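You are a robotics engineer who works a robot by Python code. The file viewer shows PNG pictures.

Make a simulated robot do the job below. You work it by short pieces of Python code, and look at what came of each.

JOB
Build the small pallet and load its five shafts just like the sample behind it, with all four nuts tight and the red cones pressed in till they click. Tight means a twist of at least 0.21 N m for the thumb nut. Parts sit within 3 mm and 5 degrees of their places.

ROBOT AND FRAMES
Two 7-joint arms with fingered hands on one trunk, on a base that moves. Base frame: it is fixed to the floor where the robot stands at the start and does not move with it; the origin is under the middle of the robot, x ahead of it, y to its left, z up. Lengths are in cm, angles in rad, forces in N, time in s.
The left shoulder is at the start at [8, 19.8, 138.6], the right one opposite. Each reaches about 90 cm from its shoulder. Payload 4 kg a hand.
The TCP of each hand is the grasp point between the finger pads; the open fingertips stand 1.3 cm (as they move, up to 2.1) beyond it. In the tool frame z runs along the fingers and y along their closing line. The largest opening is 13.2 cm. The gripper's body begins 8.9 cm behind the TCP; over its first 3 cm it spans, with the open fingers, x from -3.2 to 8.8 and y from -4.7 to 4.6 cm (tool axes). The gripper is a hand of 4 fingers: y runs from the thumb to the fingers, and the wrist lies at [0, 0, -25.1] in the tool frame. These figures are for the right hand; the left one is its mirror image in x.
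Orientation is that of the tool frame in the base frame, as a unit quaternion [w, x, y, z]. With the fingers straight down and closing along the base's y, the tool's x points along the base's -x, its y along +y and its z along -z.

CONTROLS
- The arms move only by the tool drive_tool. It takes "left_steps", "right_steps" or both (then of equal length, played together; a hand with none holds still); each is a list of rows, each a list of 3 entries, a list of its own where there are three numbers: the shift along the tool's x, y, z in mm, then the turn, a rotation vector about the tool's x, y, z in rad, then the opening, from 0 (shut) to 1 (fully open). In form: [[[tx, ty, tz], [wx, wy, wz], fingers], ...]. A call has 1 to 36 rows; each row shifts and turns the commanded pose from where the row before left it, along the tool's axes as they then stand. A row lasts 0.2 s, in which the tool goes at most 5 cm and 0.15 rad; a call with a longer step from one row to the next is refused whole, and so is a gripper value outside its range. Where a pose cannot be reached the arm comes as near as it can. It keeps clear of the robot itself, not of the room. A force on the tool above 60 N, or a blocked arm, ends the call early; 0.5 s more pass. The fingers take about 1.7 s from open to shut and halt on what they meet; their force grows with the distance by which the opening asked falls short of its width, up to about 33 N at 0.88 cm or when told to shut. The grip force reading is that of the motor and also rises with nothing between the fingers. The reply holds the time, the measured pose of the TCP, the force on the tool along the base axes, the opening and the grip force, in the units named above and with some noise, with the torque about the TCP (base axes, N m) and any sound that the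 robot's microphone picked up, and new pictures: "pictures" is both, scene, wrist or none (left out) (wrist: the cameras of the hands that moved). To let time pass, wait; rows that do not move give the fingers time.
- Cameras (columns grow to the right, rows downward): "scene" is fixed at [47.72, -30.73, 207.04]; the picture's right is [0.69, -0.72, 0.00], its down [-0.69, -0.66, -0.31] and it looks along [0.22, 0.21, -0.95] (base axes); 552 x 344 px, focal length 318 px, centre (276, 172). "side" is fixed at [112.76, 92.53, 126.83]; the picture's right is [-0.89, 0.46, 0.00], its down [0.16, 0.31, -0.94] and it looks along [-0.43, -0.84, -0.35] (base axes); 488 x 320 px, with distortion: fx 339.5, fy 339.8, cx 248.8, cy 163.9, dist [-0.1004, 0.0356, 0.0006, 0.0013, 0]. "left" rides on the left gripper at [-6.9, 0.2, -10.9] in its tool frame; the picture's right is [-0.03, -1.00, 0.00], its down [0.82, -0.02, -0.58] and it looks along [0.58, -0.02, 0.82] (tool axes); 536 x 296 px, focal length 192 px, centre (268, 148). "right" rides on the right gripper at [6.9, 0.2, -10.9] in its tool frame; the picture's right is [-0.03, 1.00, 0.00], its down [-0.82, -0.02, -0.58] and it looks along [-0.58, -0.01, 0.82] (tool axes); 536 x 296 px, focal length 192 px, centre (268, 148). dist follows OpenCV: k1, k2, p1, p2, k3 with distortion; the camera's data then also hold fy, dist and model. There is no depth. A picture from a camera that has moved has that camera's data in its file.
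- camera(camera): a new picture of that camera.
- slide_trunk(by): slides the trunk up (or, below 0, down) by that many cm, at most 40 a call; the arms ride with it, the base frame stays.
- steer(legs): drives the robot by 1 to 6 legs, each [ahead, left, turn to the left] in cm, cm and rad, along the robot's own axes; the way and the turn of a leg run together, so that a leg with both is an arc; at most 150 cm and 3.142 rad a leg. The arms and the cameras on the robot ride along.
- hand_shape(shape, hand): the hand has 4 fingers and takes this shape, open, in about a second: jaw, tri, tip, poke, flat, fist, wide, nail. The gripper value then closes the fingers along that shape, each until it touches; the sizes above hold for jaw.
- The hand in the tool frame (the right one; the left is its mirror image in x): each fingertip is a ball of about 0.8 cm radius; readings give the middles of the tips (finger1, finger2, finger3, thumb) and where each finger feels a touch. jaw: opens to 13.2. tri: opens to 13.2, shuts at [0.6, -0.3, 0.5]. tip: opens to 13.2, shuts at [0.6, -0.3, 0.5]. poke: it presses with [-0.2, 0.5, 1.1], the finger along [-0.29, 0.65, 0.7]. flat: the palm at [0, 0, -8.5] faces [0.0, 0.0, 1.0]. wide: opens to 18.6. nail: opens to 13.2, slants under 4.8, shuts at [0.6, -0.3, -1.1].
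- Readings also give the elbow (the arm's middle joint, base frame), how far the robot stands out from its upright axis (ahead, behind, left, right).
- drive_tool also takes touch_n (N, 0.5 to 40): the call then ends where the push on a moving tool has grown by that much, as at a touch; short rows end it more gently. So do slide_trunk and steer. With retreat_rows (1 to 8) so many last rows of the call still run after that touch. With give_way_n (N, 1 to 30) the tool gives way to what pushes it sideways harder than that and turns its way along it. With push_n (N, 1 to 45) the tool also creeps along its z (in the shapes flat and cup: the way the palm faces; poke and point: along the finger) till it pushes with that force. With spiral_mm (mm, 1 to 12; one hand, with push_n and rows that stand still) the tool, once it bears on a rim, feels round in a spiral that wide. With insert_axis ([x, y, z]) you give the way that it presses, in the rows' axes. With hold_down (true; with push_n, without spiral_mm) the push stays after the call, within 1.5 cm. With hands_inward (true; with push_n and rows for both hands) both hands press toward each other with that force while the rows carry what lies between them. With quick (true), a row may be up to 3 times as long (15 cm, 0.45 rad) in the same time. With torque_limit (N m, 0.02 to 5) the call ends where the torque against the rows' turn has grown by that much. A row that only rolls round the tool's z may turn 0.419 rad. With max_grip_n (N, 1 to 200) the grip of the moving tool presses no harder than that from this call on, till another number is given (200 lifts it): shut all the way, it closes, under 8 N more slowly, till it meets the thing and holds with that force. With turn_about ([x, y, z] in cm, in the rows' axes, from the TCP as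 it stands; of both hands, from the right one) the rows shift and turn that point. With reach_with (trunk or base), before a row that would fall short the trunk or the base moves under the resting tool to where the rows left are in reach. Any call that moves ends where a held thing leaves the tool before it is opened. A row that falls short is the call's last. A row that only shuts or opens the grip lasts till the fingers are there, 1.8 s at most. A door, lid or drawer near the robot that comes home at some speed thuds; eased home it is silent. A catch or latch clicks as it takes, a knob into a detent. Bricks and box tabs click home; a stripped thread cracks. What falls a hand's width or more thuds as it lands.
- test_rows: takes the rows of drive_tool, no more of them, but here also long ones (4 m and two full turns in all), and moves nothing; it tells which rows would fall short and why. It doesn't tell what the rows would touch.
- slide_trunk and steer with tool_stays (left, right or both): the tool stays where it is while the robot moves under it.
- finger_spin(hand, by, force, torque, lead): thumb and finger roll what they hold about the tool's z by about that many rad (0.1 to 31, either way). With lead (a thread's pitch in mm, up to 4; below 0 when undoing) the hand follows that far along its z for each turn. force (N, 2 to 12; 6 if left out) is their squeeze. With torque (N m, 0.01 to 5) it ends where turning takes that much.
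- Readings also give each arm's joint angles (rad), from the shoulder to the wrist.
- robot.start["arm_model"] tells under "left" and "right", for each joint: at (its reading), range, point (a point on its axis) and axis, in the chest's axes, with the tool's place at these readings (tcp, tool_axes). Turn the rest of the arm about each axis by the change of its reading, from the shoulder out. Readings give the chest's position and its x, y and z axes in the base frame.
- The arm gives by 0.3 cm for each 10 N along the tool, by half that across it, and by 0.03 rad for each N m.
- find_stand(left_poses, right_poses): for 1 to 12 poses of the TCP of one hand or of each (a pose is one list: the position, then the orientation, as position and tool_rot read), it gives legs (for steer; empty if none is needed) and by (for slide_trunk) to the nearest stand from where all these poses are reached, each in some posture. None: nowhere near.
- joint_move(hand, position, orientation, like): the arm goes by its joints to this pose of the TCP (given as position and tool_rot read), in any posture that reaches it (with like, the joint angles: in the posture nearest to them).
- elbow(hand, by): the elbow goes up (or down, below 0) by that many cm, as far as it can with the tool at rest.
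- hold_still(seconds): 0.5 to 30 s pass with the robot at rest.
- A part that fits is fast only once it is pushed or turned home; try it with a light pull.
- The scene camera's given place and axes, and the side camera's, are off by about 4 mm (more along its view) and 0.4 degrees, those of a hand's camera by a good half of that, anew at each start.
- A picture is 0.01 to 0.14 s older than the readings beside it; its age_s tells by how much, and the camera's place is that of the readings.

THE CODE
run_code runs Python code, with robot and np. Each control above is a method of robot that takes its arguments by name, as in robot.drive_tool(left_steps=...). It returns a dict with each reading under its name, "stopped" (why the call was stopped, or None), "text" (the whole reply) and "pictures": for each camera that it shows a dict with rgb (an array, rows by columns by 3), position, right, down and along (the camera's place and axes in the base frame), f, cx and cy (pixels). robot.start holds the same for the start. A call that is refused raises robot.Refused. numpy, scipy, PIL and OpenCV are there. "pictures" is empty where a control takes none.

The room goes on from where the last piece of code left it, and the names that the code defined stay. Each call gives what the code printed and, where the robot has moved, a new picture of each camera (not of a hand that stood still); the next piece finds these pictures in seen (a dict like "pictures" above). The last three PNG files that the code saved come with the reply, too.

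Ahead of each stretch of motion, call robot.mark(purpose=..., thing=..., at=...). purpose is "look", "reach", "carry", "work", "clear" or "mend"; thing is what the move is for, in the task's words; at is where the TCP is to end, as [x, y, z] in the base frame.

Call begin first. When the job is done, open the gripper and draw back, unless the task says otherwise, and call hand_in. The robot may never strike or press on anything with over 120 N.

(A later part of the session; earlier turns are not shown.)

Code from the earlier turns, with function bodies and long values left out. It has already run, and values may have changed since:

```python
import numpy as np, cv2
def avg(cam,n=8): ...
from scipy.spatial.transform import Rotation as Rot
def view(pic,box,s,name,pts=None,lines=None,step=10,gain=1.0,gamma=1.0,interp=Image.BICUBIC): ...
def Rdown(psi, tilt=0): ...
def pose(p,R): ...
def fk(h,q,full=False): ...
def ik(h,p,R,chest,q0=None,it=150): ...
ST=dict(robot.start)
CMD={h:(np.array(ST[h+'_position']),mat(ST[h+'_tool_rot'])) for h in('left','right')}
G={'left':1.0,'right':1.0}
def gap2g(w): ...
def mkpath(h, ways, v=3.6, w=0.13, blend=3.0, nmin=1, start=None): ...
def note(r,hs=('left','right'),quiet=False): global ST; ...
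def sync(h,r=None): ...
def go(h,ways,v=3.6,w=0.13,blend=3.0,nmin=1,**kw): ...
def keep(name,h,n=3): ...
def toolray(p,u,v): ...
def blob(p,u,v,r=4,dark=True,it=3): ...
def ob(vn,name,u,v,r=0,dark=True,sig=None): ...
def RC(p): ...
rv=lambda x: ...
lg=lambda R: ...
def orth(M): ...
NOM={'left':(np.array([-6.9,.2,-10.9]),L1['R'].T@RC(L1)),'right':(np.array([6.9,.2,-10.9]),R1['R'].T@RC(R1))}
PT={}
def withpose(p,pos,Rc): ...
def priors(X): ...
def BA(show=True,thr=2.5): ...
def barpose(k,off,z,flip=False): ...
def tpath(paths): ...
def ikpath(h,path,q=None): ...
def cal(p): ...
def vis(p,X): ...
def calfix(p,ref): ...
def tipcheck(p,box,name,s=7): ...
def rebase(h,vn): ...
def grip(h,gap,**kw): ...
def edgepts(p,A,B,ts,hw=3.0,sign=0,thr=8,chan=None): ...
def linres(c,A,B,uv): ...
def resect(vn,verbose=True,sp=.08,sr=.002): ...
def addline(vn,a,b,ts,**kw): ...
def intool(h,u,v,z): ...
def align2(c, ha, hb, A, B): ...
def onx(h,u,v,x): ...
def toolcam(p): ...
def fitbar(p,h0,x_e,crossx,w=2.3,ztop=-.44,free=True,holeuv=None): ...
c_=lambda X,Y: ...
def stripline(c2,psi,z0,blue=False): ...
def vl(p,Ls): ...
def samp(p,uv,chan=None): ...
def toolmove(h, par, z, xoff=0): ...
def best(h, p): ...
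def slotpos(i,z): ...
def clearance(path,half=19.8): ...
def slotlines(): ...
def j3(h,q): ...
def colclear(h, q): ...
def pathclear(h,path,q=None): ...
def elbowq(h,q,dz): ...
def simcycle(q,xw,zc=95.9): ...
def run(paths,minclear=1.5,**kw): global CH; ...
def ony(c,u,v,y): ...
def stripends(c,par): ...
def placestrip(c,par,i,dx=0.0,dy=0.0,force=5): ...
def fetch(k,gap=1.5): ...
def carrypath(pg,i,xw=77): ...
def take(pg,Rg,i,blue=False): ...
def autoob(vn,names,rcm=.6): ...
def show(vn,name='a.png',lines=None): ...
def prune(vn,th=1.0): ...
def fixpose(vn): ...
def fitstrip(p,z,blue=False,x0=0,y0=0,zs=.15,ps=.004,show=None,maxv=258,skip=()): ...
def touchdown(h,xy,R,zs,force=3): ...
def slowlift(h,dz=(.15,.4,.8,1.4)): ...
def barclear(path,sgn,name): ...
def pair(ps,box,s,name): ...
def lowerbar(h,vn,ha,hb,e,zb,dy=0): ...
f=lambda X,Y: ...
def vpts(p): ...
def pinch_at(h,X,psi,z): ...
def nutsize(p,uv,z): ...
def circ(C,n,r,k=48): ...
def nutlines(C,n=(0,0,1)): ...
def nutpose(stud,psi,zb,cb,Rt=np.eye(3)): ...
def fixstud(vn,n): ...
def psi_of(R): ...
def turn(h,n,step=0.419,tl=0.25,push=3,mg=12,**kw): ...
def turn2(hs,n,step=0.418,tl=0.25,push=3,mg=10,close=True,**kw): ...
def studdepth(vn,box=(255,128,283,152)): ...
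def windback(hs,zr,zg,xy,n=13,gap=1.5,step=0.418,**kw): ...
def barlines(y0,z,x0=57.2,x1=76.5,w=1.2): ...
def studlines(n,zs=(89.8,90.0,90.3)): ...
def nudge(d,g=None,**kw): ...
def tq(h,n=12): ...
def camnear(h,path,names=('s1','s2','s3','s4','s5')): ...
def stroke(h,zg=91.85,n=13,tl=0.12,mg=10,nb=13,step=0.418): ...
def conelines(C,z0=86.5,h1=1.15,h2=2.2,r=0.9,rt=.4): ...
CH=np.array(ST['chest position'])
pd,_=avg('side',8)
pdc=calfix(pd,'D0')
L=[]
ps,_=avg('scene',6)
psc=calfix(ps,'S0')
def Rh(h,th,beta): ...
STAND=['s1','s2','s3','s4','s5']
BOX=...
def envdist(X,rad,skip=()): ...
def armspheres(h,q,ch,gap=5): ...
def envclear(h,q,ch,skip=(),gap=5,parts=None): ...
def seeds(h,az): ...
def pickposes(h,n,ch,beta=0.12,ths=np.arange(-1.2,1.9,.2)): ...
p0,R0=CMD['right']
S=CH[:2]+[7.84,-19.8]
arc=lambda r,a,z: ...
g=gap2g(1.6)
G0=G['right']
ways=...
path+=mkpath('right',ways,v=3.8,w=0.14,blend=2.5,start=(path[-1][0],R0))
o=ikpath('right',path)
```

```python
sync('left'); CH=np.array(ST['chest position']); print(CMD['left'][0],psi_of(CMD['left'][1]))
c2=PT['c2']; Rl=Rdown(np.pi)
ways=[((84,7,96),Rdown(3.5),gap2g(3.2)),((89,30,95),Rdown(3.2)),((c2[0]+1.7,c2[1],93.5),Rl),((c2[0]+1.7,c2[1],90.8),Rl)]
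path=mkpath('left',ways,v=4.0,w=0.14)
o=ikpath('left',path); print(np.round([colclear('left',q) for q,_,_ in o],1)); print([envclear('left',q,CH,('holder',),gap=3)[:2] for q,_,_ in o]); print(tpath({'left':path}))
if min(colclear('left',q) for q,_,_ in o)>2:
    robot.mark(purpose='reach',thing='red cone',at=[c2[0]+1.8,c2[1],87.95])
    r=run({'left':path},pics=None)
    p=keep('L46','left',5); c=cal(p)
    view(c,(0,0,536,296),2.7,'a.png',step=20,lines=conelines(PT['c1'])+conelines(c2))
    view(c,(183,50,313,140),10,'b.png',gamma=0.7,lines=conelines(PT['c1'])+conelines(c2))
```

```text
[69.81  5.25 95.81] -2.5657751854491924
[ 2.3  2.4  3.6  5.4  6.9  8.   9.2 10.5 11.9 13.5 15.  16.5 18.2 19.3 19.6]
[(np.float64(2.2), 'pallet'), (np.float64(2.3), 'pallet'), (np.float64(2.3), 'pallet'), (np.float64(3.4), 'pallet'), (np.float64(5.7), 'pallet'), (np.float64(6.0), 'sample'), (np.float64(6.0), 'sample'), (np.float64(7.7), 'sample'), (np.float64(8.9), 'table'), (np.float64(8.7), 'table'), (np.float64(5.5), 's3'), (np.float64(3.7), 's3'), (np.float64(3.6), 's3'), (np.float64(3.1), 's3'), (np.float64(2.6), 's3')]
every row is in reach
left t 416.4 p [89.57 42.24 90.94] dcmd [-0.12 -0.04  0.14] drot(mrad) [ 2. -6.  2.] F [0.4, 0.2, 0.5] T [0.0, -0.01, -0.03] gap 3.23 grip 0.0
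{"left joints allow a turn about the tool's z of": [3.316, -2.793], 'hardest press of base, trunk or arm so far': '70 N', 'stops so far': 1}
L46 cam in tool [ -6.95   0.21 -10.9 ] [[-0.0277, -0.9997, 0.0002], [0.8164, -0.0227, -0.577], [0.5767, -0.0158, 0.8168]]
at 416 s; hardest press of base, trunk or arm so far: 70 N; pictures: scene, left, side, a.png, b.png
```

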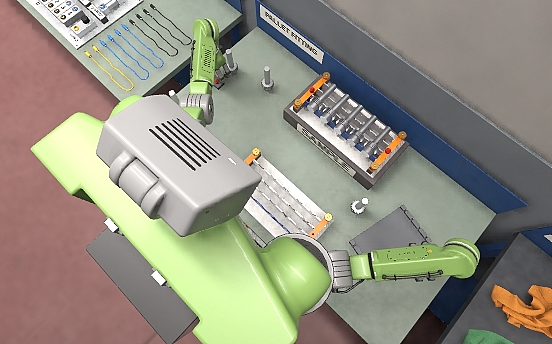

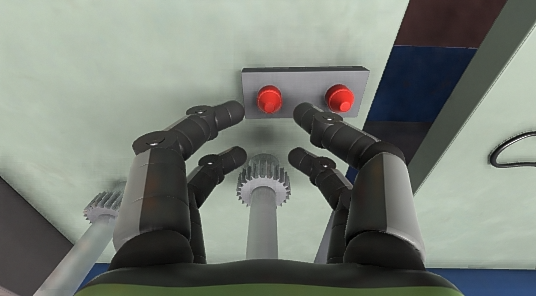

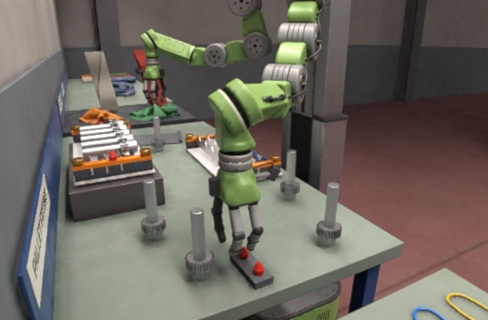

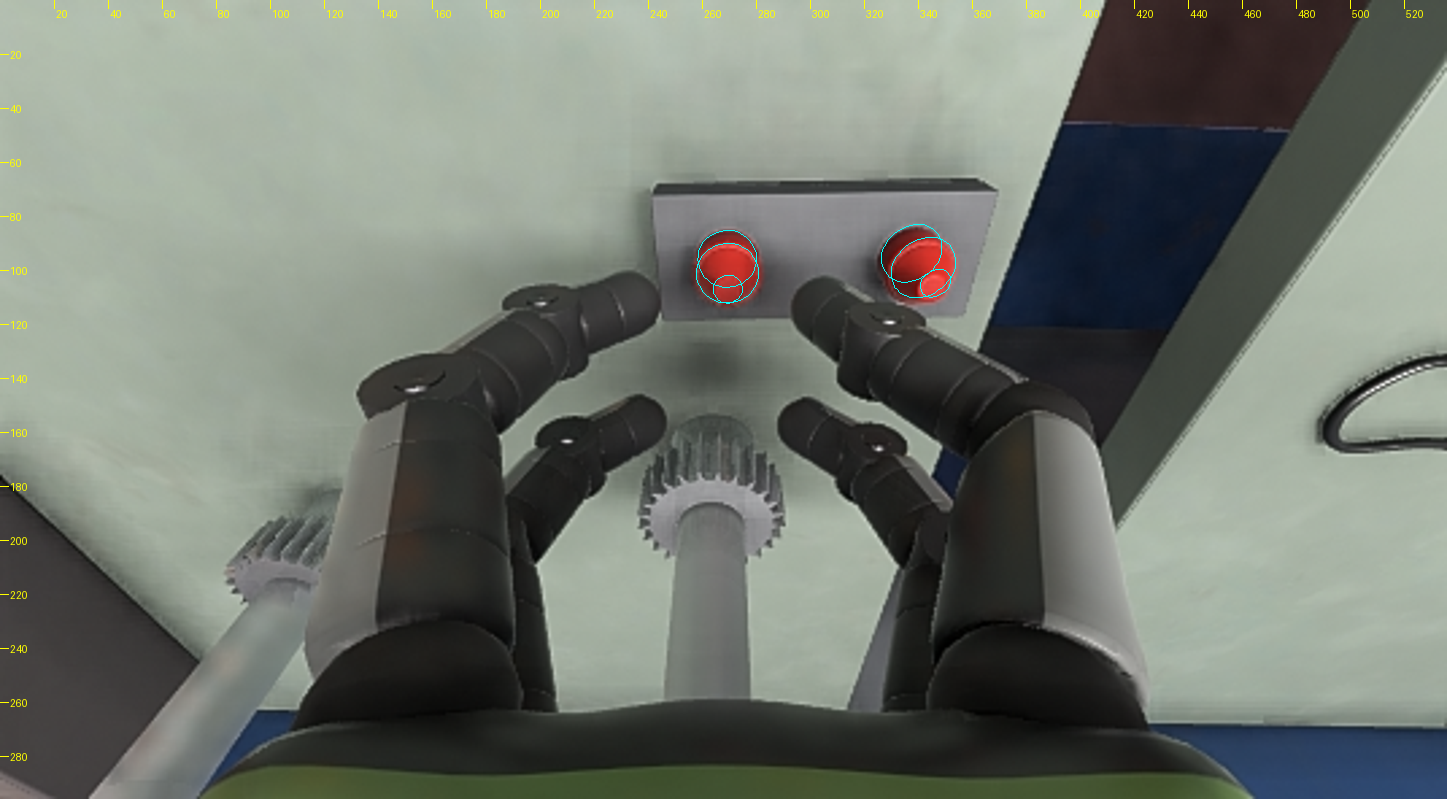

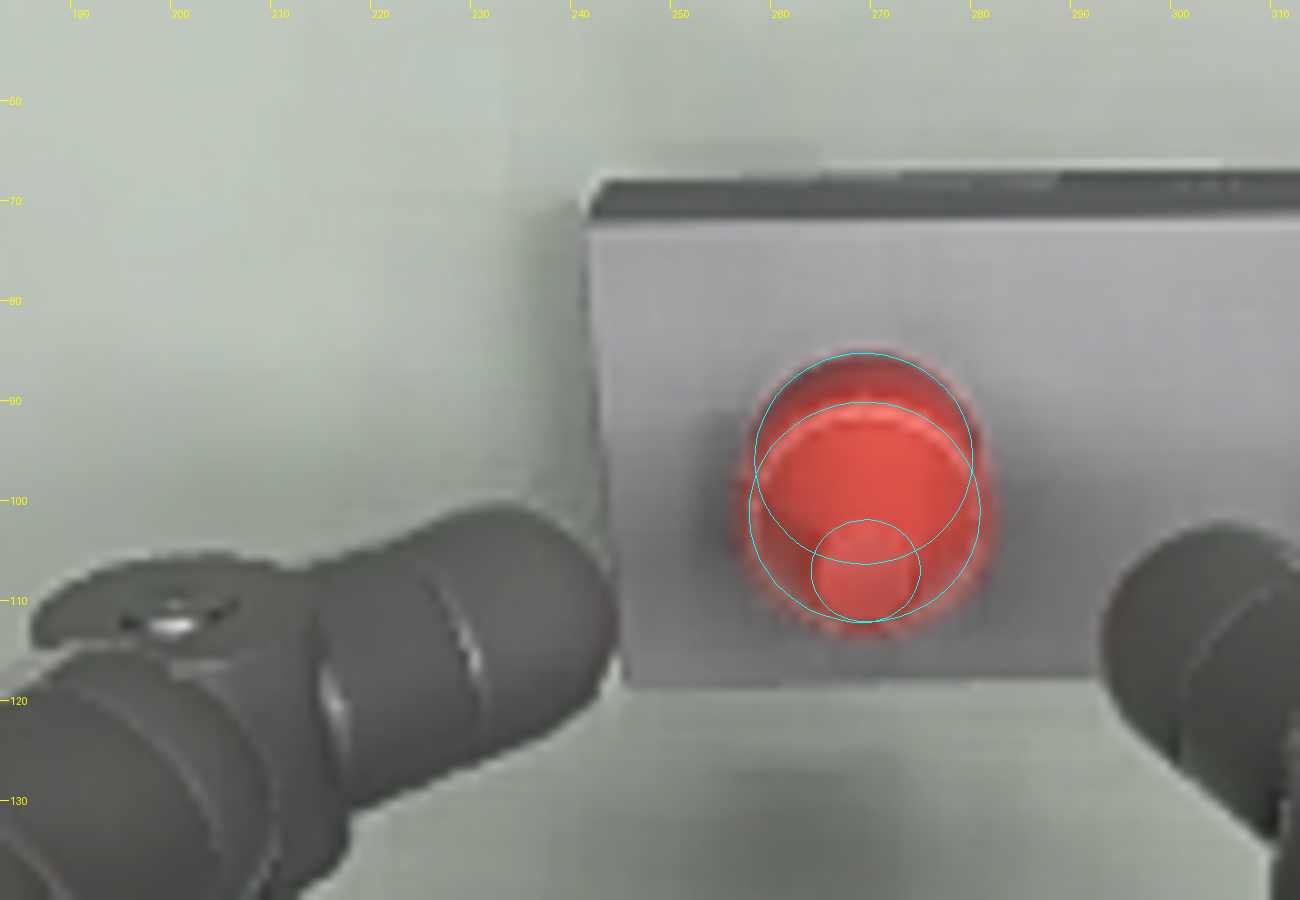

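```python
X=intool('left',269.5,107.6,p['tcp'][2]-88.7); print(X)
d=p['R']@np.r_[X[0]+1.83,X[1],0]; print(d)
p0,R0=CMD['left']; zo=p['tcp'][2]-p0[2]; tgt=p0+d
path=[(np.r_[tgt[:2],z-zo],R0,gap2g(g)) for z,g in [(90.2,3.1),(89.3,2.9),(88.5,2.8),(88.1,2.8),(87.9,2.8)]]
r=run({'left':path},check=False,pics=None,touch_n=4)
p=keep('L47','left',5); c=cal(p); print(r.get('left_touch'))
view(c,(203,70,333,160),10,'b.png',gamma=0.7,lines=conelines(p['tcp']+p['R']@np.array([-1.83,0,0])))
```

```text
[-1.55 -0.03  2.24]
[0.28 0.04 0.  ]
left t 418.1 p [90.08 42.35 88.05] dcmd [0.11 0.03 0.29] drot(mrad) [-0. -2. -4.] F [0.6, 0.3, 2.1] T [0.01, 0.04, 0.04] gap 2.74 grip 0.0
{'left_touch': [[-1.85, 2.12, 1.42], None, None, [-2.08, -2.45, 1.42]], "left joints allow a turn about the tool's z of": [3.316, -2.793], 'hardest press of base, trunk or arm so far': '70 N', 'stops so far': 1}
L47 cam in tool [ -6.94   0.06 -10.78] [[-0.0259, -0.9997, -0.0004], [0.8155, -0.021, -0.5785], [0.5781, -0.0154, 0.8158]]
[[-1.85, 2.12, 1.42], None, None, [-2.08, -2.45, 1.42]]
at 418 s; hardest press of base, trunk or arm so far: 70 N; pictures: scene, left, side, b.png
```

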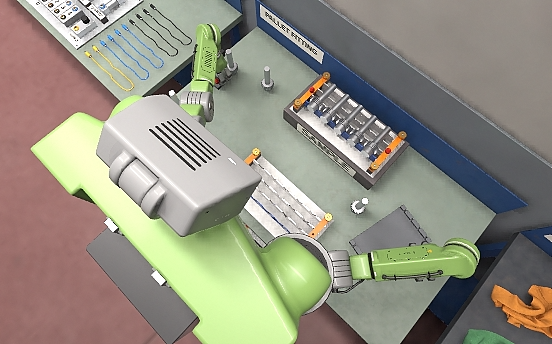

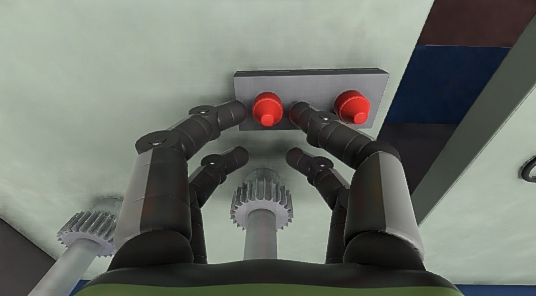

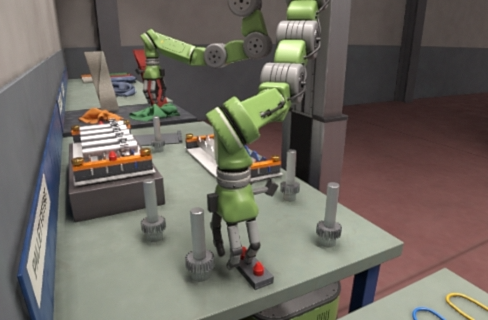

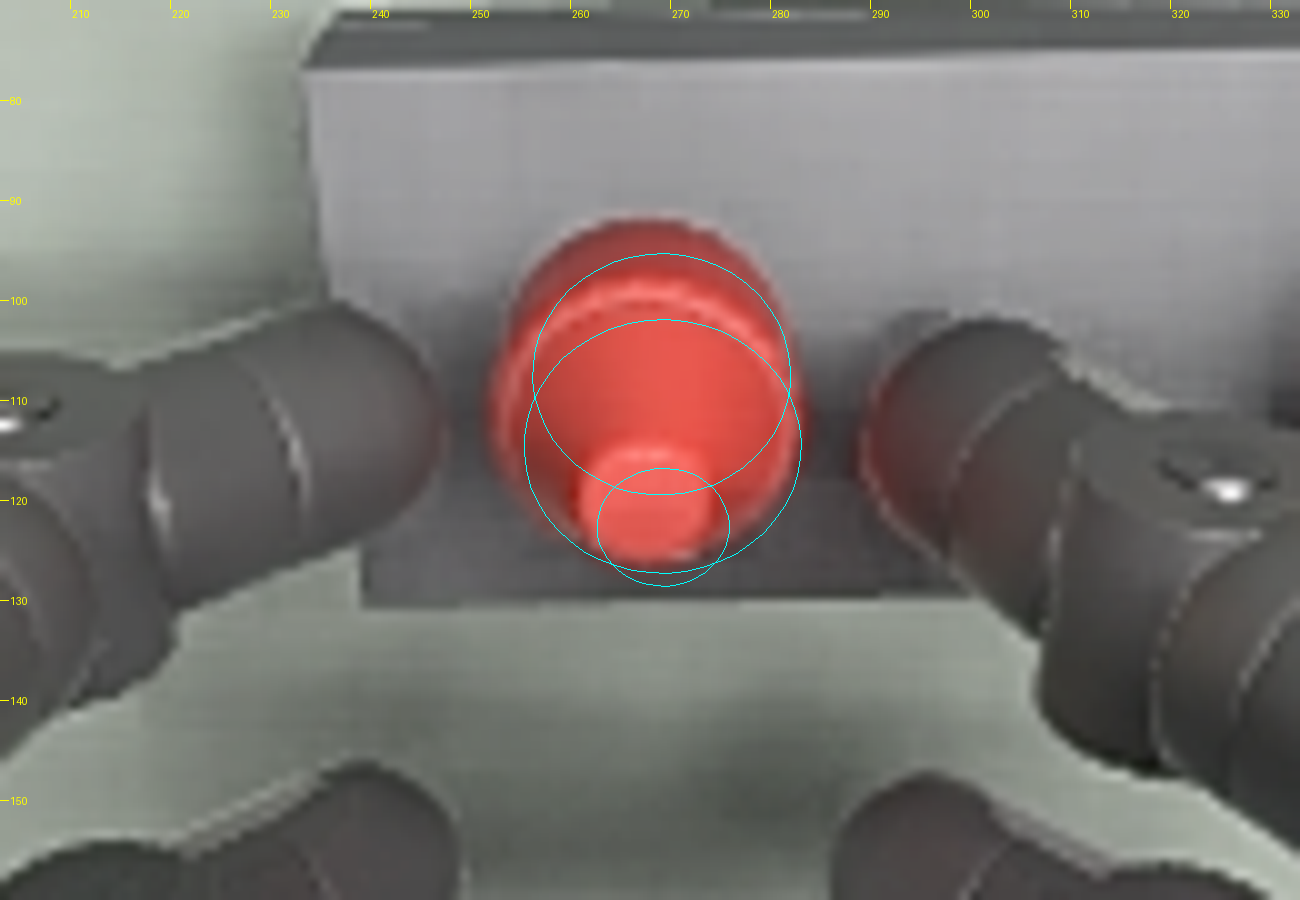

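```python
X=intool('left',267.6,120.6,88.05-88.8); print(X)
d=p['R']@np.r_[X[0]+1.84,X[1],0]; print(d)
nudge({'left':d+[0,0,0.17]},g=gap2g(2.5),quiet=True)
r=grip('left',0,max_grip_n=14); print(r['left_fingertips'],r.get('left_touch'))
p=keep('L48','left',5); c=cal(p)
def conetool(c,X,zt): # lines of a cone whose tip centre is at X in the tool frame
    T=c['tcp']+c['R']@np.array(X); return conelines(T,z0=T[2]-2.2,h1=1.12,r=.97)
view(c,(203,70,333,160),10,'b.png',gamma=0.7,lines=conetool(p,(-1.84,0,-.7),0))
```

```text
[-2.03  0.11 -0.75]
[-0.19 -0.11 -0.  ]
left t 420.0 p [89.83 42.26 88.02] dcmd [ 0.02 -0.02  0.  ] drot(mrad) [0. 0. 0.] F [-0.2, -0.3, 1.7] T [-0.05, 0.04, 0.04] gap 1.15 grip 0.0
{'left_mean force': [0.02, 0.01, 1.62], 'left_touch': [[-1.91, 1.45, 1.19], None, None, [-1.84, -0.94, 0.54]], 'right_mean force': [-0.02, 0.27, 0.11], "left joints allow a turn about the tool's z of": [3.316, -2.793], 'hardest press of base, trunk or arm so far': '70 N', 'stops so far': 1}
[[-1.78, 1.83, 0.63], [1.79, 0.96, 0.45], [1.82, -0.95, 0.51], [-1.98, -1.54, 0.67]] [[-1.91, 1.45, 1.19], None, None, [-1.84, -0.94, 0.54]]
L48 cam in tool [ -6.7    0.16 -10.86] [[-0.0241, -0.9997, 0.0007], [0.8176, -0.0201, -0.5754], [0.5752, -0.0132, 0.8179]]
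at 420 s; hardest press of base, trunk or arm so far: 70 N; pictures: scene, left, side, b.png
```

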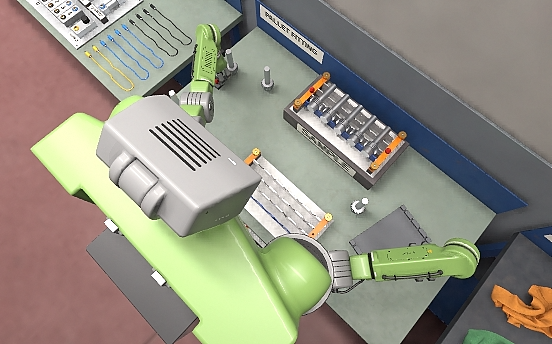

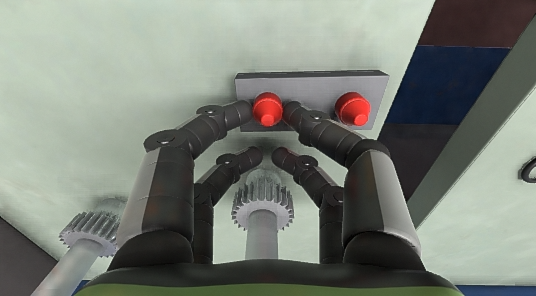

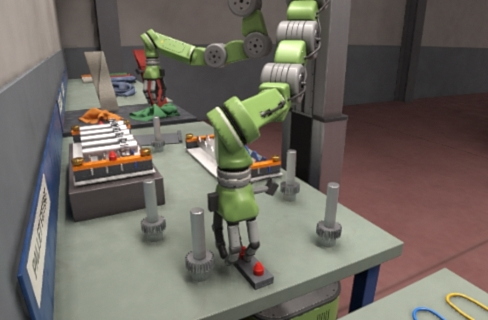

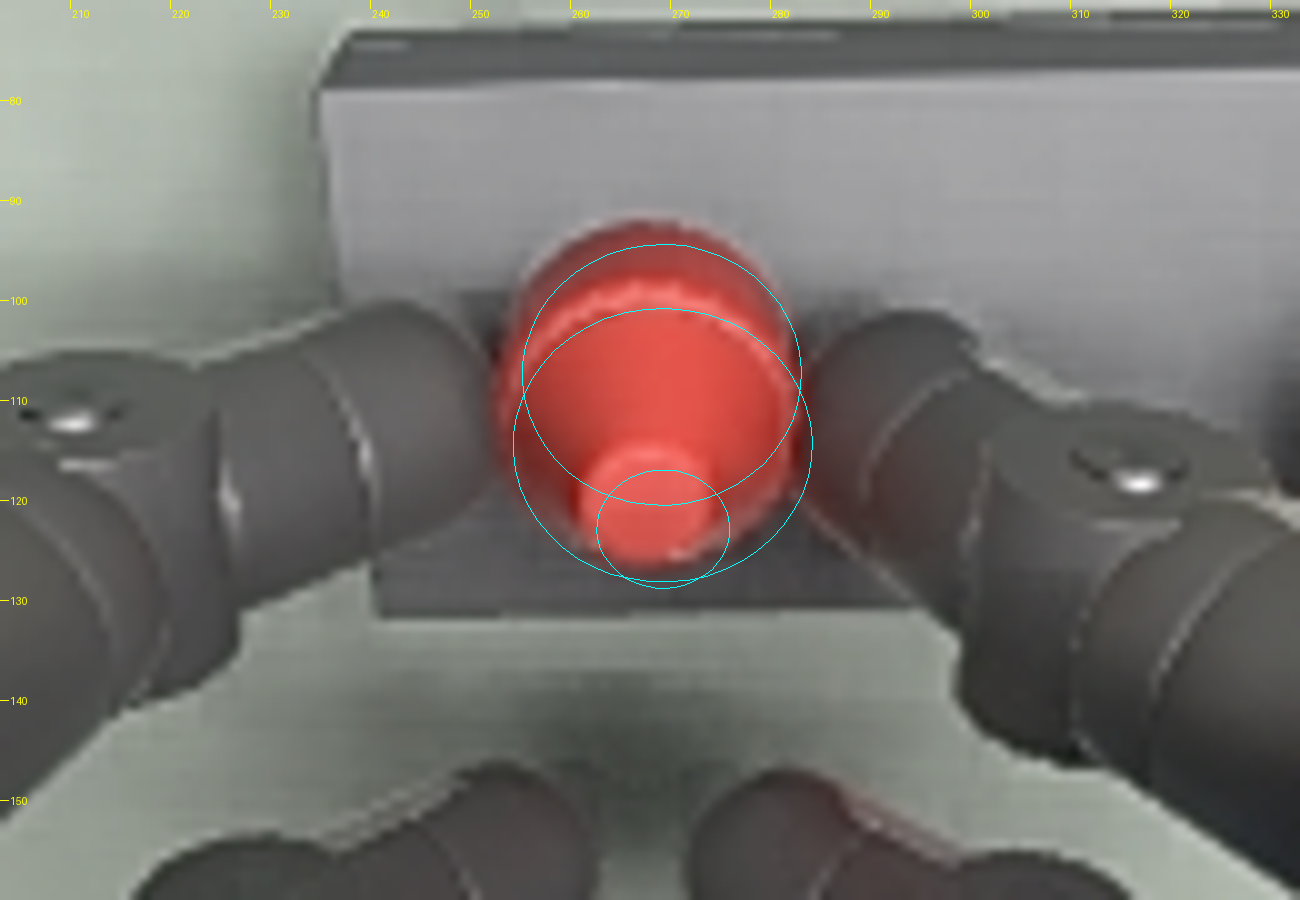

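```python
p0,R0=CMD['left']
r=run({'left':[(p0+[0,0,.08],R0,0.0)]*3},check=False,pics=None,max_grip_n=14); print(r['left_fingertips'],r.get('left_touch'))
p=keep('L49','left',5); c=cal(p)
view(c,(203,70,333,160),10,'b.png',gamma=0.7,lines=conetool(p,(-1.84,0,-.7),0))
```

```text
left t 421.1 p [89.82 42.27 87.97] dcmd [ 0.01 -0.01 -0.13] drot(mrad) [0. 0. 0.] F [-0.3, 1.3, -0.7] T [-0.01, -0.02, -0.01] gap 1.04 grip 6.4
{'left_mean force': [0.07, -0.26, -0.17], 'left_touch': [[-1.82, 1.14, 0.45], None, None, [-1.86, -0.9, 0.37]], 'right_mean force': [-0.04, 0.06, 0.14], "left joints allow a turn about the tool's z of": [3.316, -2.793], 'hardest press of base, trunk or arm so far': '70 N', 'stops so far': 1}
[[-1.82, 1.65, 0.42], [1.86, 0.59, 0.35], [1.7, -0.55, 0.37], [-1.9, -1.51, 0.54]] [[-1.82, 1.14, 0.45], None, None, [-1.86, -0.9, 0.37]]
L49 cam in tool [ -6.71   0.17 -10.86] [[-0.024, -0.9997, -0.0], [0.817, -0.0196, -0.5762], [0.576, -0.0138, 0.8173]]
at 421 s; hardest press of base, trunk or arm so far: 70 N; pictures: scene, side, b.png
```

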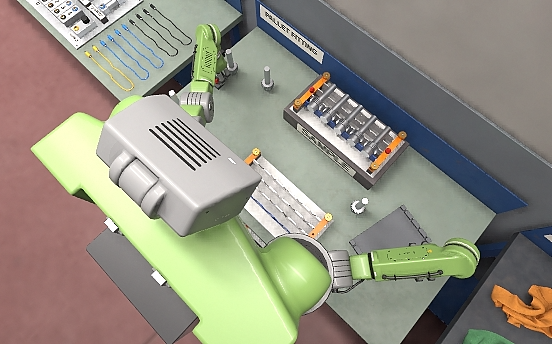

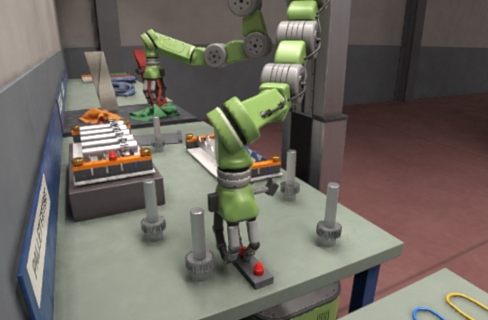

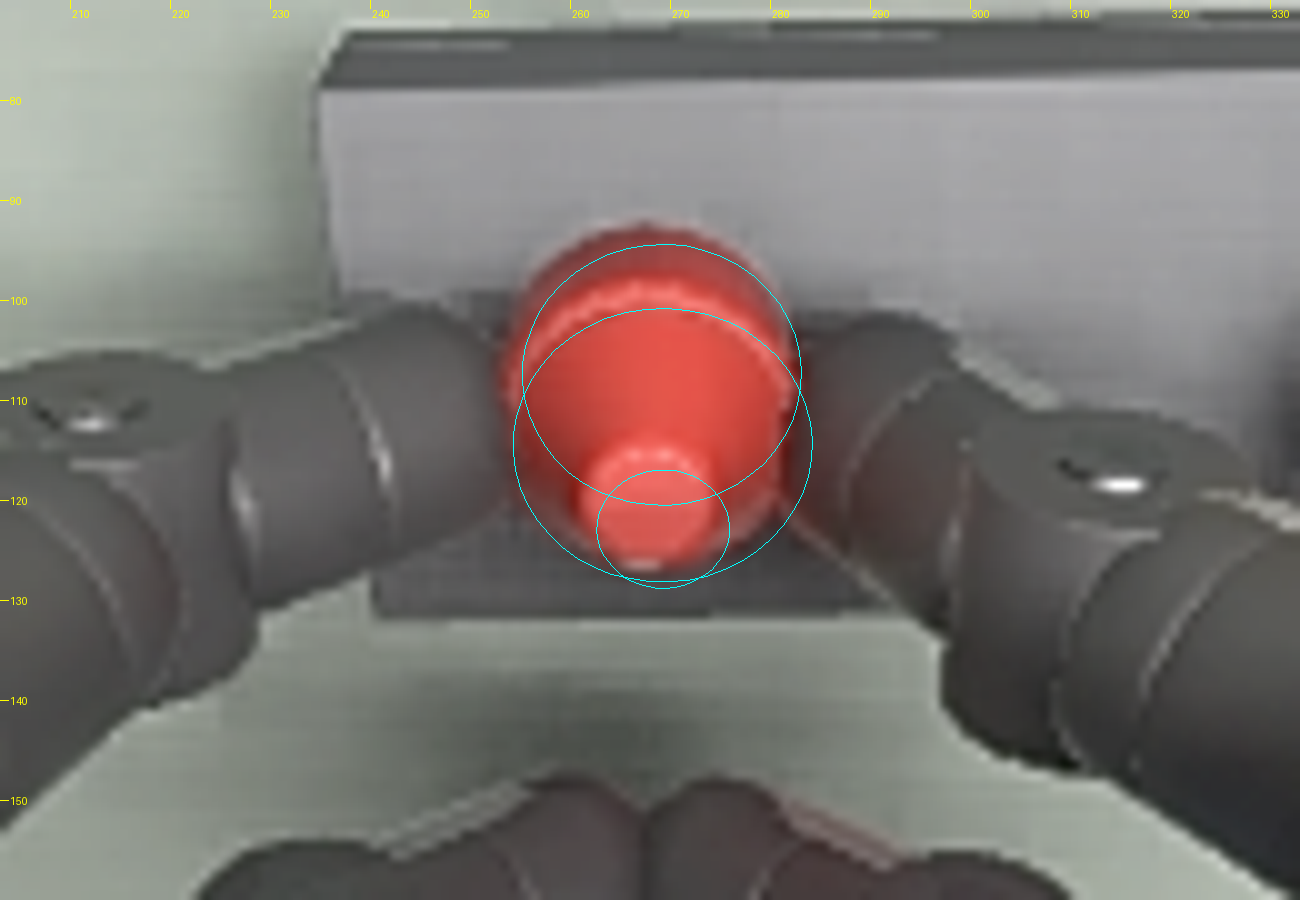

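```python
cone=intool('left',267.6,120.8,-0.8); print(cone)
hR=PT['hR']; p0,R0=CMD['left']
path=slowlift('left',dz=(.2,.5,.9,1.4,2.0,2.8))
T=hR-Rl@np.r_[cone[:2],0]; T[2]=93.7; print(T)
ways=[((p0[0]-.3,p0[1]-.5,94.5),Rl),((85,12,96.3),Rl),((72,-27,96),Rl),((T[0]+.1,T[1]+.2,95.3),Rl),(T,Rl)]
path+=mkpath('left',ways,v=4.0,w=0.14,blend=2.5,start=(path[-1][0],R0))
o=ikpath('left',path); print(np.round([colclear('left',q) for q,_,_ in o],1)); print([float(envclear('left',q,CH,('holder',),gap=2)[0]) for q,_,_ in o]); print(tpath({'left':path}))
def armgap(qL,qR,ch):
    A=armspheres('left',qL,ch); B=armspheres('right',qR,ch); return round(min(np.linalg.norm(a-b)-ra-rb for a,ra,_ in A for b,rb,_ in B),1)
print(armgap(o[-1][0],np.array(ST['right_joint angles']),CH))
robot.mark(purpose='carry',thing='red cone to the right orange bar',at=list(np.round(T,1)))
r=run({'left':path},pics=None); print(r['left_fingertips'],r.get('left_touch'))
p=keep('L50','left',5); c=cal(p)
view(c,(0,0,536,296),2.7,'a.png',step=20,pts=[hR,PT['tFR'],PT['tBR']])
view(c,(203,50,333,150),10,'b.png',gamma=0.7,lines=conetool(p,cone,0),pts=[hR])
pd,_=avg('side',8); view(pd,(175,105,245,160),16,'c.png',gamma=0.8)
```

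```text
[-2.04  0.11 -0.8 ]
[ 68.87 -31.32  93.7 ]
[20.1 20.  19.9 19.8 19.7 19.6 19.2 18.  16.1 14.4 12.8 11.3  9.9  8.7  7.5  6.2  5.4  5.4  6.2  7.4  8.7  9.9 10.8 11.5 11.9 12.3 12.4 12.5]
[2.0, 2.2, 2.2, 2.2, 2.2, 2.4, 3.2, 3.9, 4.3, 6.4, 9.0, 9.2, 8.6, 7.2, 7.0, 5.6, 4.5, 3.6, 2.9, 2.6, 2.5, 2.5, 2.5, 2.4, 2.4, 2.2, 1.1, 0.1]
every row is in reach
2.8
left t 427.9 p [ 68.91 -31.23  93.49] dcmd [ 0.04  0.09 -0.21] drot(mrad) [ 2. -2. -4.] F [0.5, 0.5, -0.2] T [0.01, 0.01, 0.03] gap 1.04 grip 5.9
{'left_touch': [[-1.93, 1.1, 0.49], None, None, [-1.95, -1.0, 0.53]], "left joints allow a turn about the tool's z of": [5.061, -1.396], 'hardest press of base, trunk or arm so far': '70 N', 'stops so far': 1}
[[-1.82, 1.65, 0.42], [1.86, 0.59, 0.35], [1.7, -0.55, 0.37], [-1.9, -1.51, 0.54]] [[-1.93, 1.1, 0.49], None, None, [-1.95, -1.0, 0.53]]
L50 cam in tool [ -6.88   0.1  -10.9 ] [[-0.0257, -0.9997, -0.0009], [0.8158, -0.0204, -0.578], [0.5779, -0.0156, 0.816]]
at 428 s; hardest press of base, trunk or arm so far: 70 N; pictures: scene, left, side, a.png, b.png, c.png
```

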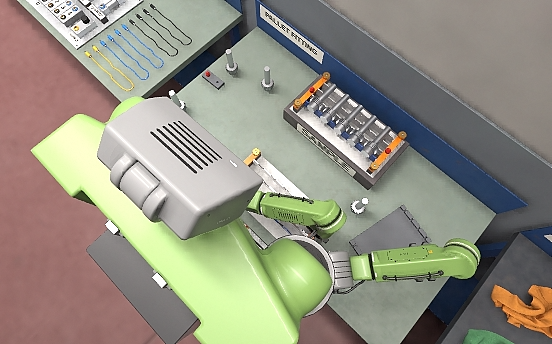

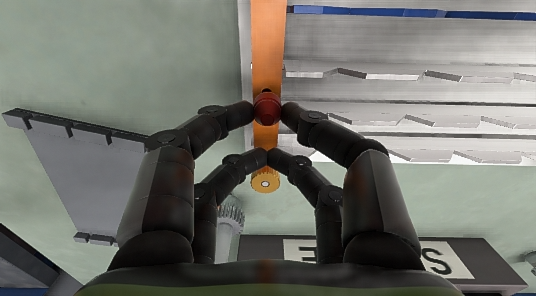

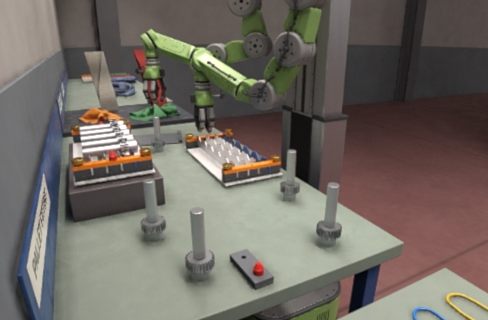

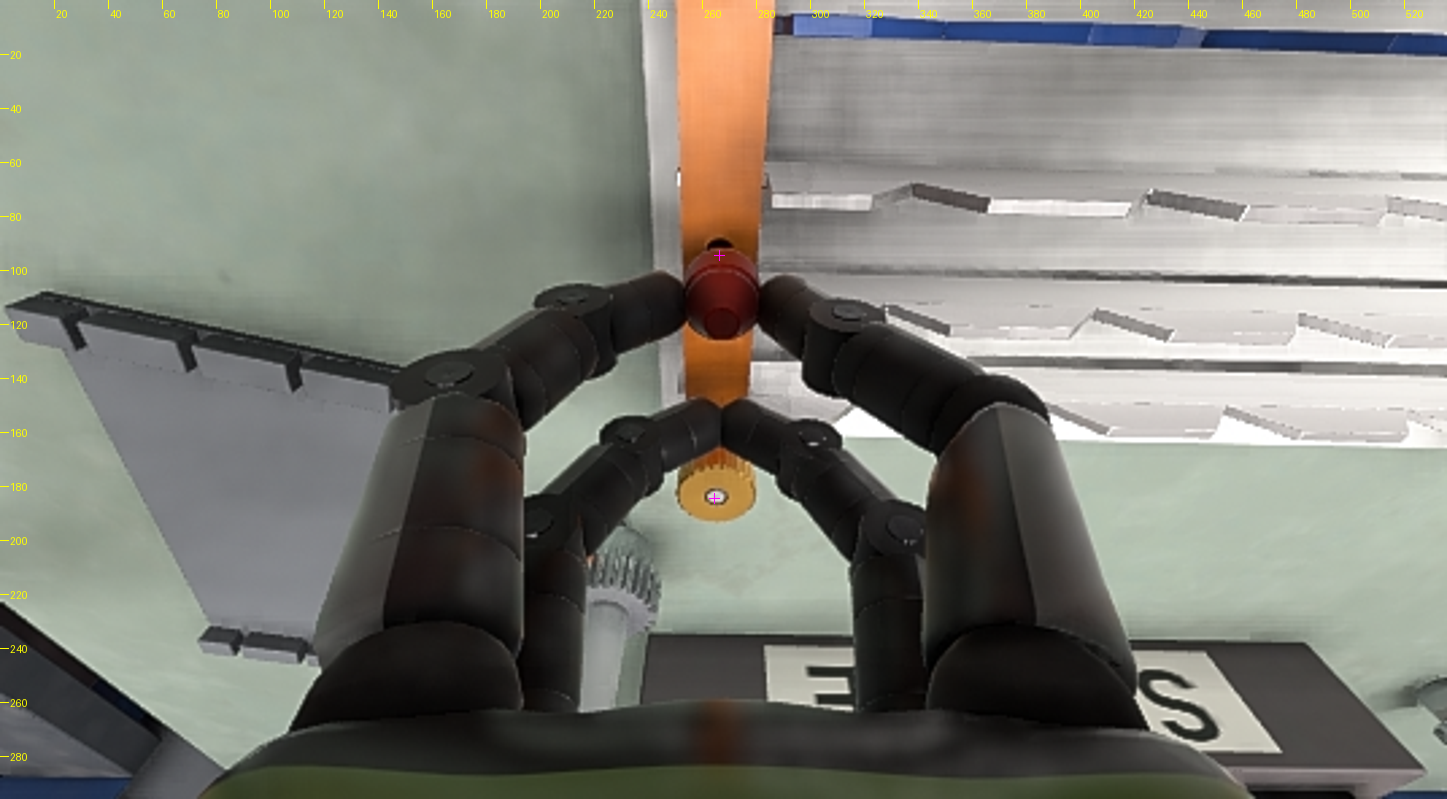

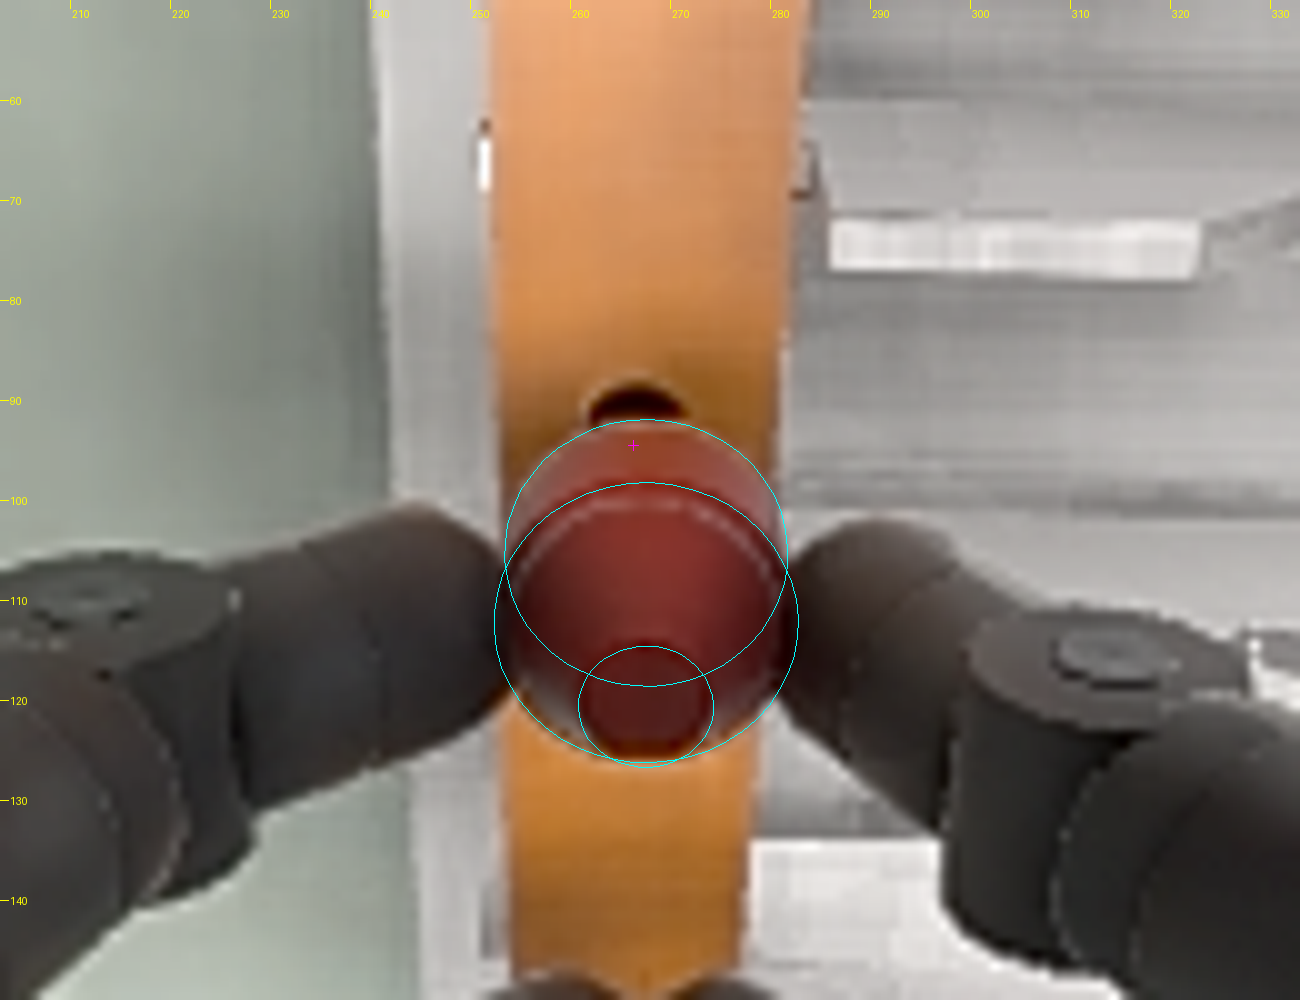

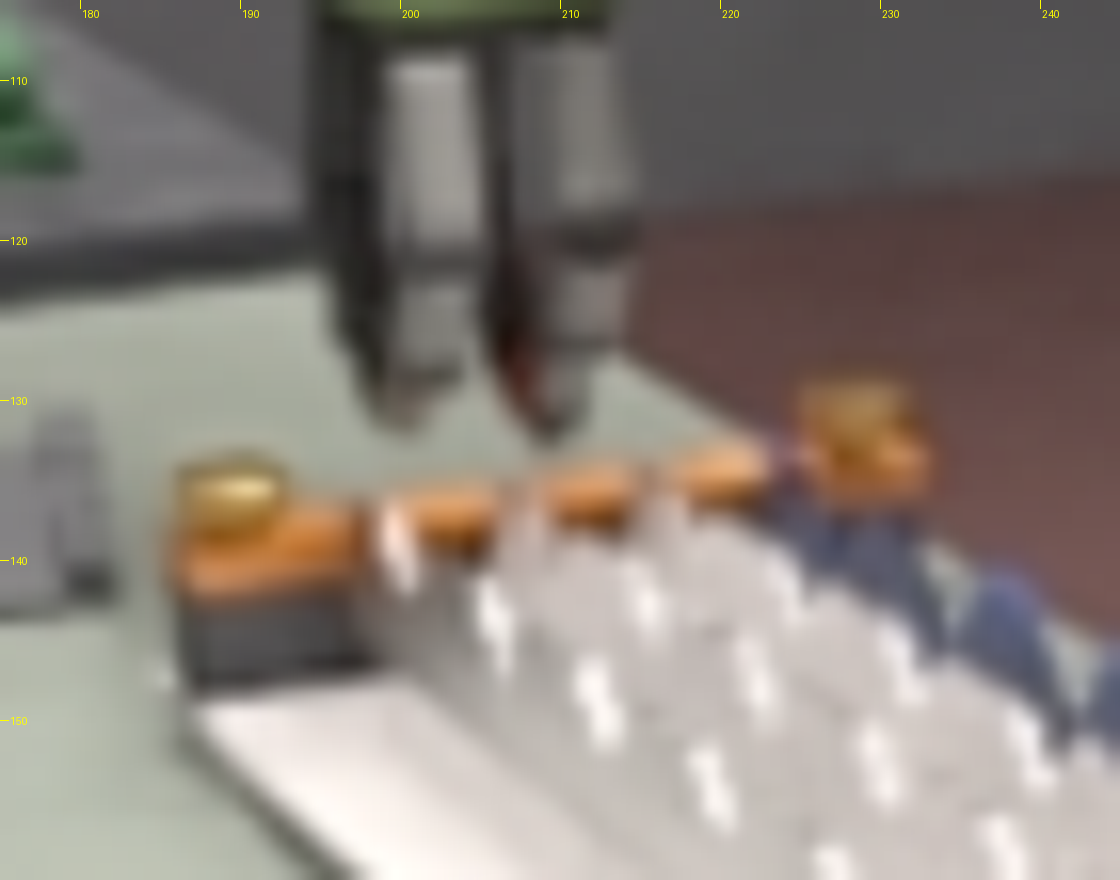

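```python
H=intool('left',266.5,93.5,p['tcp'][2]-90.0); print(H, p['R'].T@(hR-p['tcp']))
peg=np.array([-2.0,0.11]); d=p['R']@np.r_[H[:2]-peg,0]; print(d)
p0,R0=CMD['left']; p0=p0+d
r=run({'left':[(p0+[0,0,-z],R0,0.0) for z in np.arange(.1,2.15,.2)]},touch_n=3,check=False,pics=None)
print(r['left_fingertips'],r.get('left_touch'))
p=keep('L51','left',5); c=cal(p)
view(c,(203,60,333,150),10,'b.png',gamma=0.7,lines=conetool(p,cone,0),pts=[hR])
```

```text
[-2.16  0.21  3.49] [-2.08  0.22  3.49]
[-0.16 -0.1  -0.  ]
left t 430.4 p [ 68.71 -31.34  92.3 ] dcmd [0.   0.08 0.7 ] drot(mrad) [ 2. -2. -6.] F [-0.1, -0.7, -1.1] T [0.04, -0.01, 0.01] gap 0.95 grip 8.5
STOPPED stopped in row 10 (left hand): the force on the tool changed by as much as was asked; the commanded pose now lies on the row's line, as far along as the tool got
{'left_touch': [[-1.91, 0.95, 0.51], None, None, [-1.93, -0.87, 0.51]], "left joints allow a turn about the tool's z of": [4.887, -1.222], 'hardest press of base, trunk or arm so far': '70 N', 'stops so far': 1, 'stopped in row 10 (left hand)': "the force on the tool changed by as much as was asked; the commanded pose now lies on the row's line, as far along as the tool got"}
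[[-1.82, 1.65, 0.42], [1.86, 0.59, 0.35], [1.8, -0.5, 0.42], [-1.9, -1.51, 0.54]] [[-1.91, 0.95, 0.51], None, None, [-1.93, -0.87, 0.51]]
L51 cam in tool [ -6.88   0.3  -10.75] [[-0.0253, -0.9997, -0.0009], [0.8152, -0.02, -0.5788], [0.5787, -0.0154, 0.8154]]
at 430 s; hardest press of base, trunk or arm so far: 70 N; pictures: scene, left, side, b.png
```

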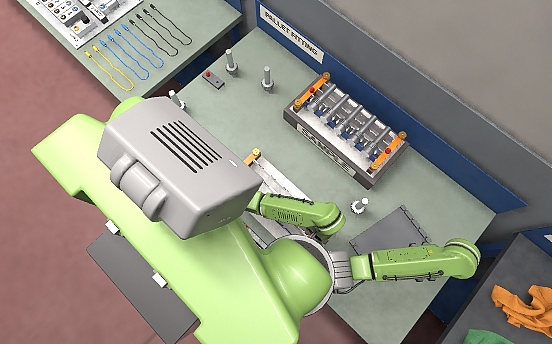

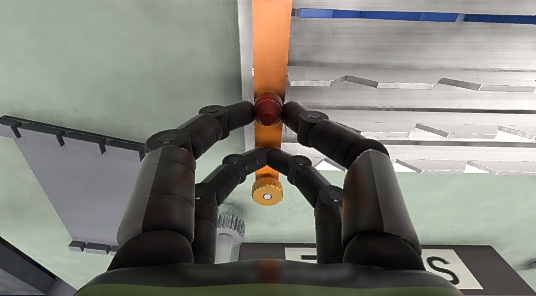

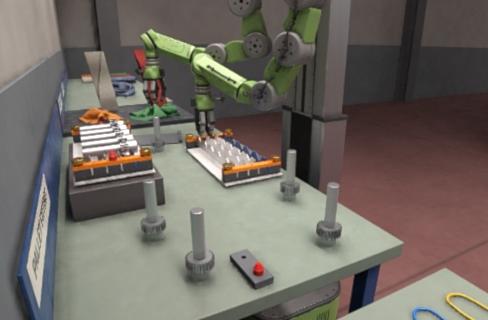

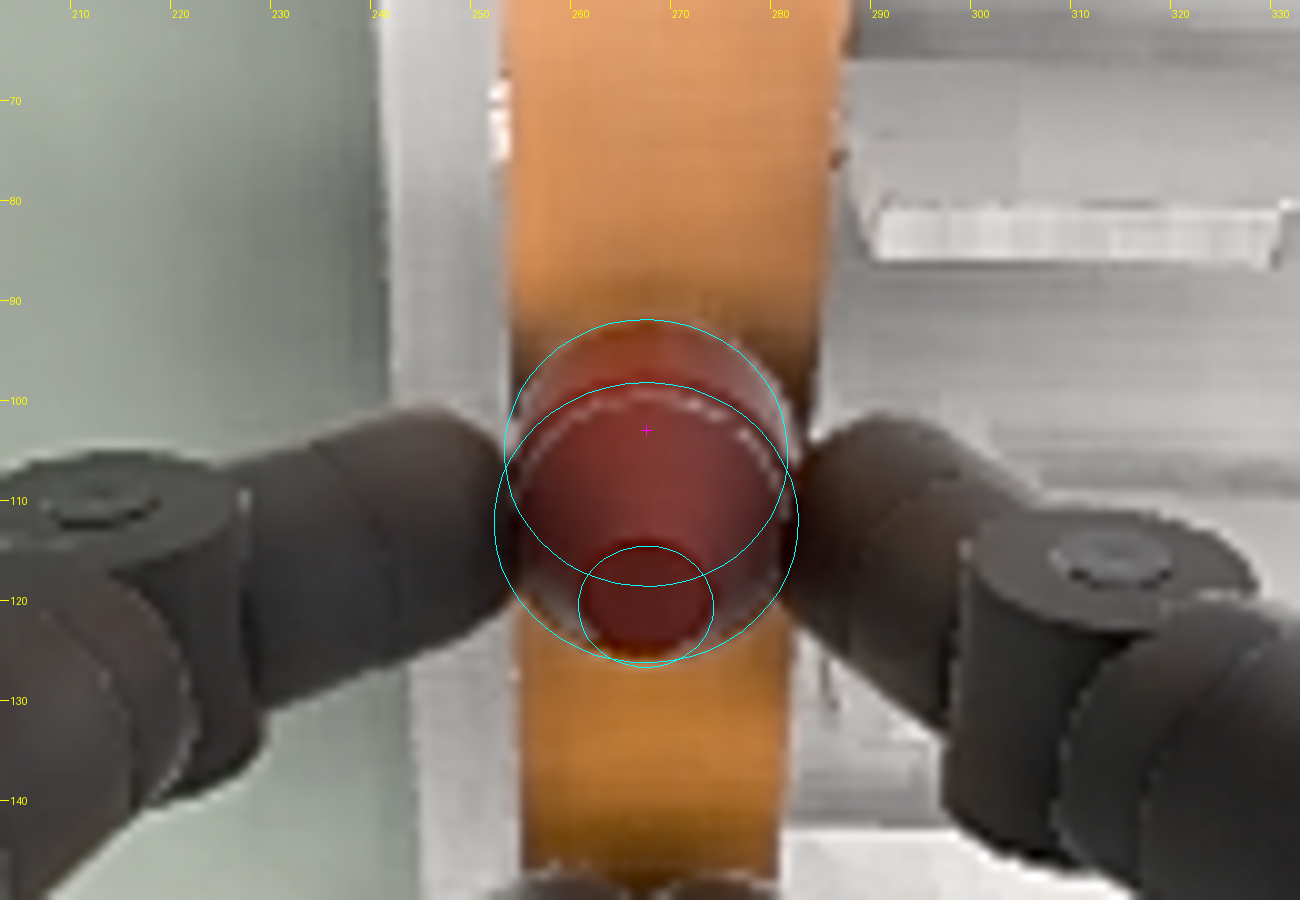

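```python
p0,R0=CMD['left']
r=run({'left':[(p0+[0,0,-z],R0,0.0) for z in np.arange(.1,1.05,.1)]},touch_n=5,check=False,pics=None)
print(r['left_fingertips'],r.get('left_touch')); print([l for l in r['text'].split('\n') if 'sound' in l or 'click' in l])
p=keep('L52','left',5); c=cal(p)
view(c,(203,60,333,150),10,'b.png',gamma=0.7,lines=conetool(p,cone,0),pts=[hR])
```

```text
left t 432.8 p [ 68.7  -31.29  91.56] dcmd [-0.01  0.05  0.26] drot(mrad) [0. 0. 0.] F [0.3, 2.8, -0.9] T [0.02, 0.02, -0.01] gap 1.03 grip 12.5
STOPPED stopped in row 10 (left hand): the force on the tool changed by as much as was asked; the commanded pose now lies on the row's line, as far along as the tool got
{'left_touch': [[-1.94, 1.03, 0.5], None, None, [-1.94, -0.9, 0.51]], "left joints allow a turn about the tool's z of": [4.887, -1.222], 'heard': 'snap', 'hardest press of base, trunk or arm so far': '70 N', 'stops so far': 1, 'stopped in row 10 (left hand)': "the force on the tool changed by as much as was asked; the commanded pose now lies on the row's line, as far along as the tool got"}
[[-1.86, 1.47, 0.54], [1.84, 0.49, 0.41], [1.8, -0.5, 0.42], [-1.79, -1.52, 0.46]] [[-1.94, 1.03, 0.5], None, None, [-1.94, -0.9, 0.51]]
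[]
L52 cam in tool [ -6.75   0.23 -10.8 ] [[-0.0258, -0.9997, -0.0007], [0.8167, -0.0208, -0.5765], [0.5764, -0.0155, 0.8171]]
at 433 s; hardest press of base, trunk or arm so far: 70 N; pictures: scene, left, side, b.png
```

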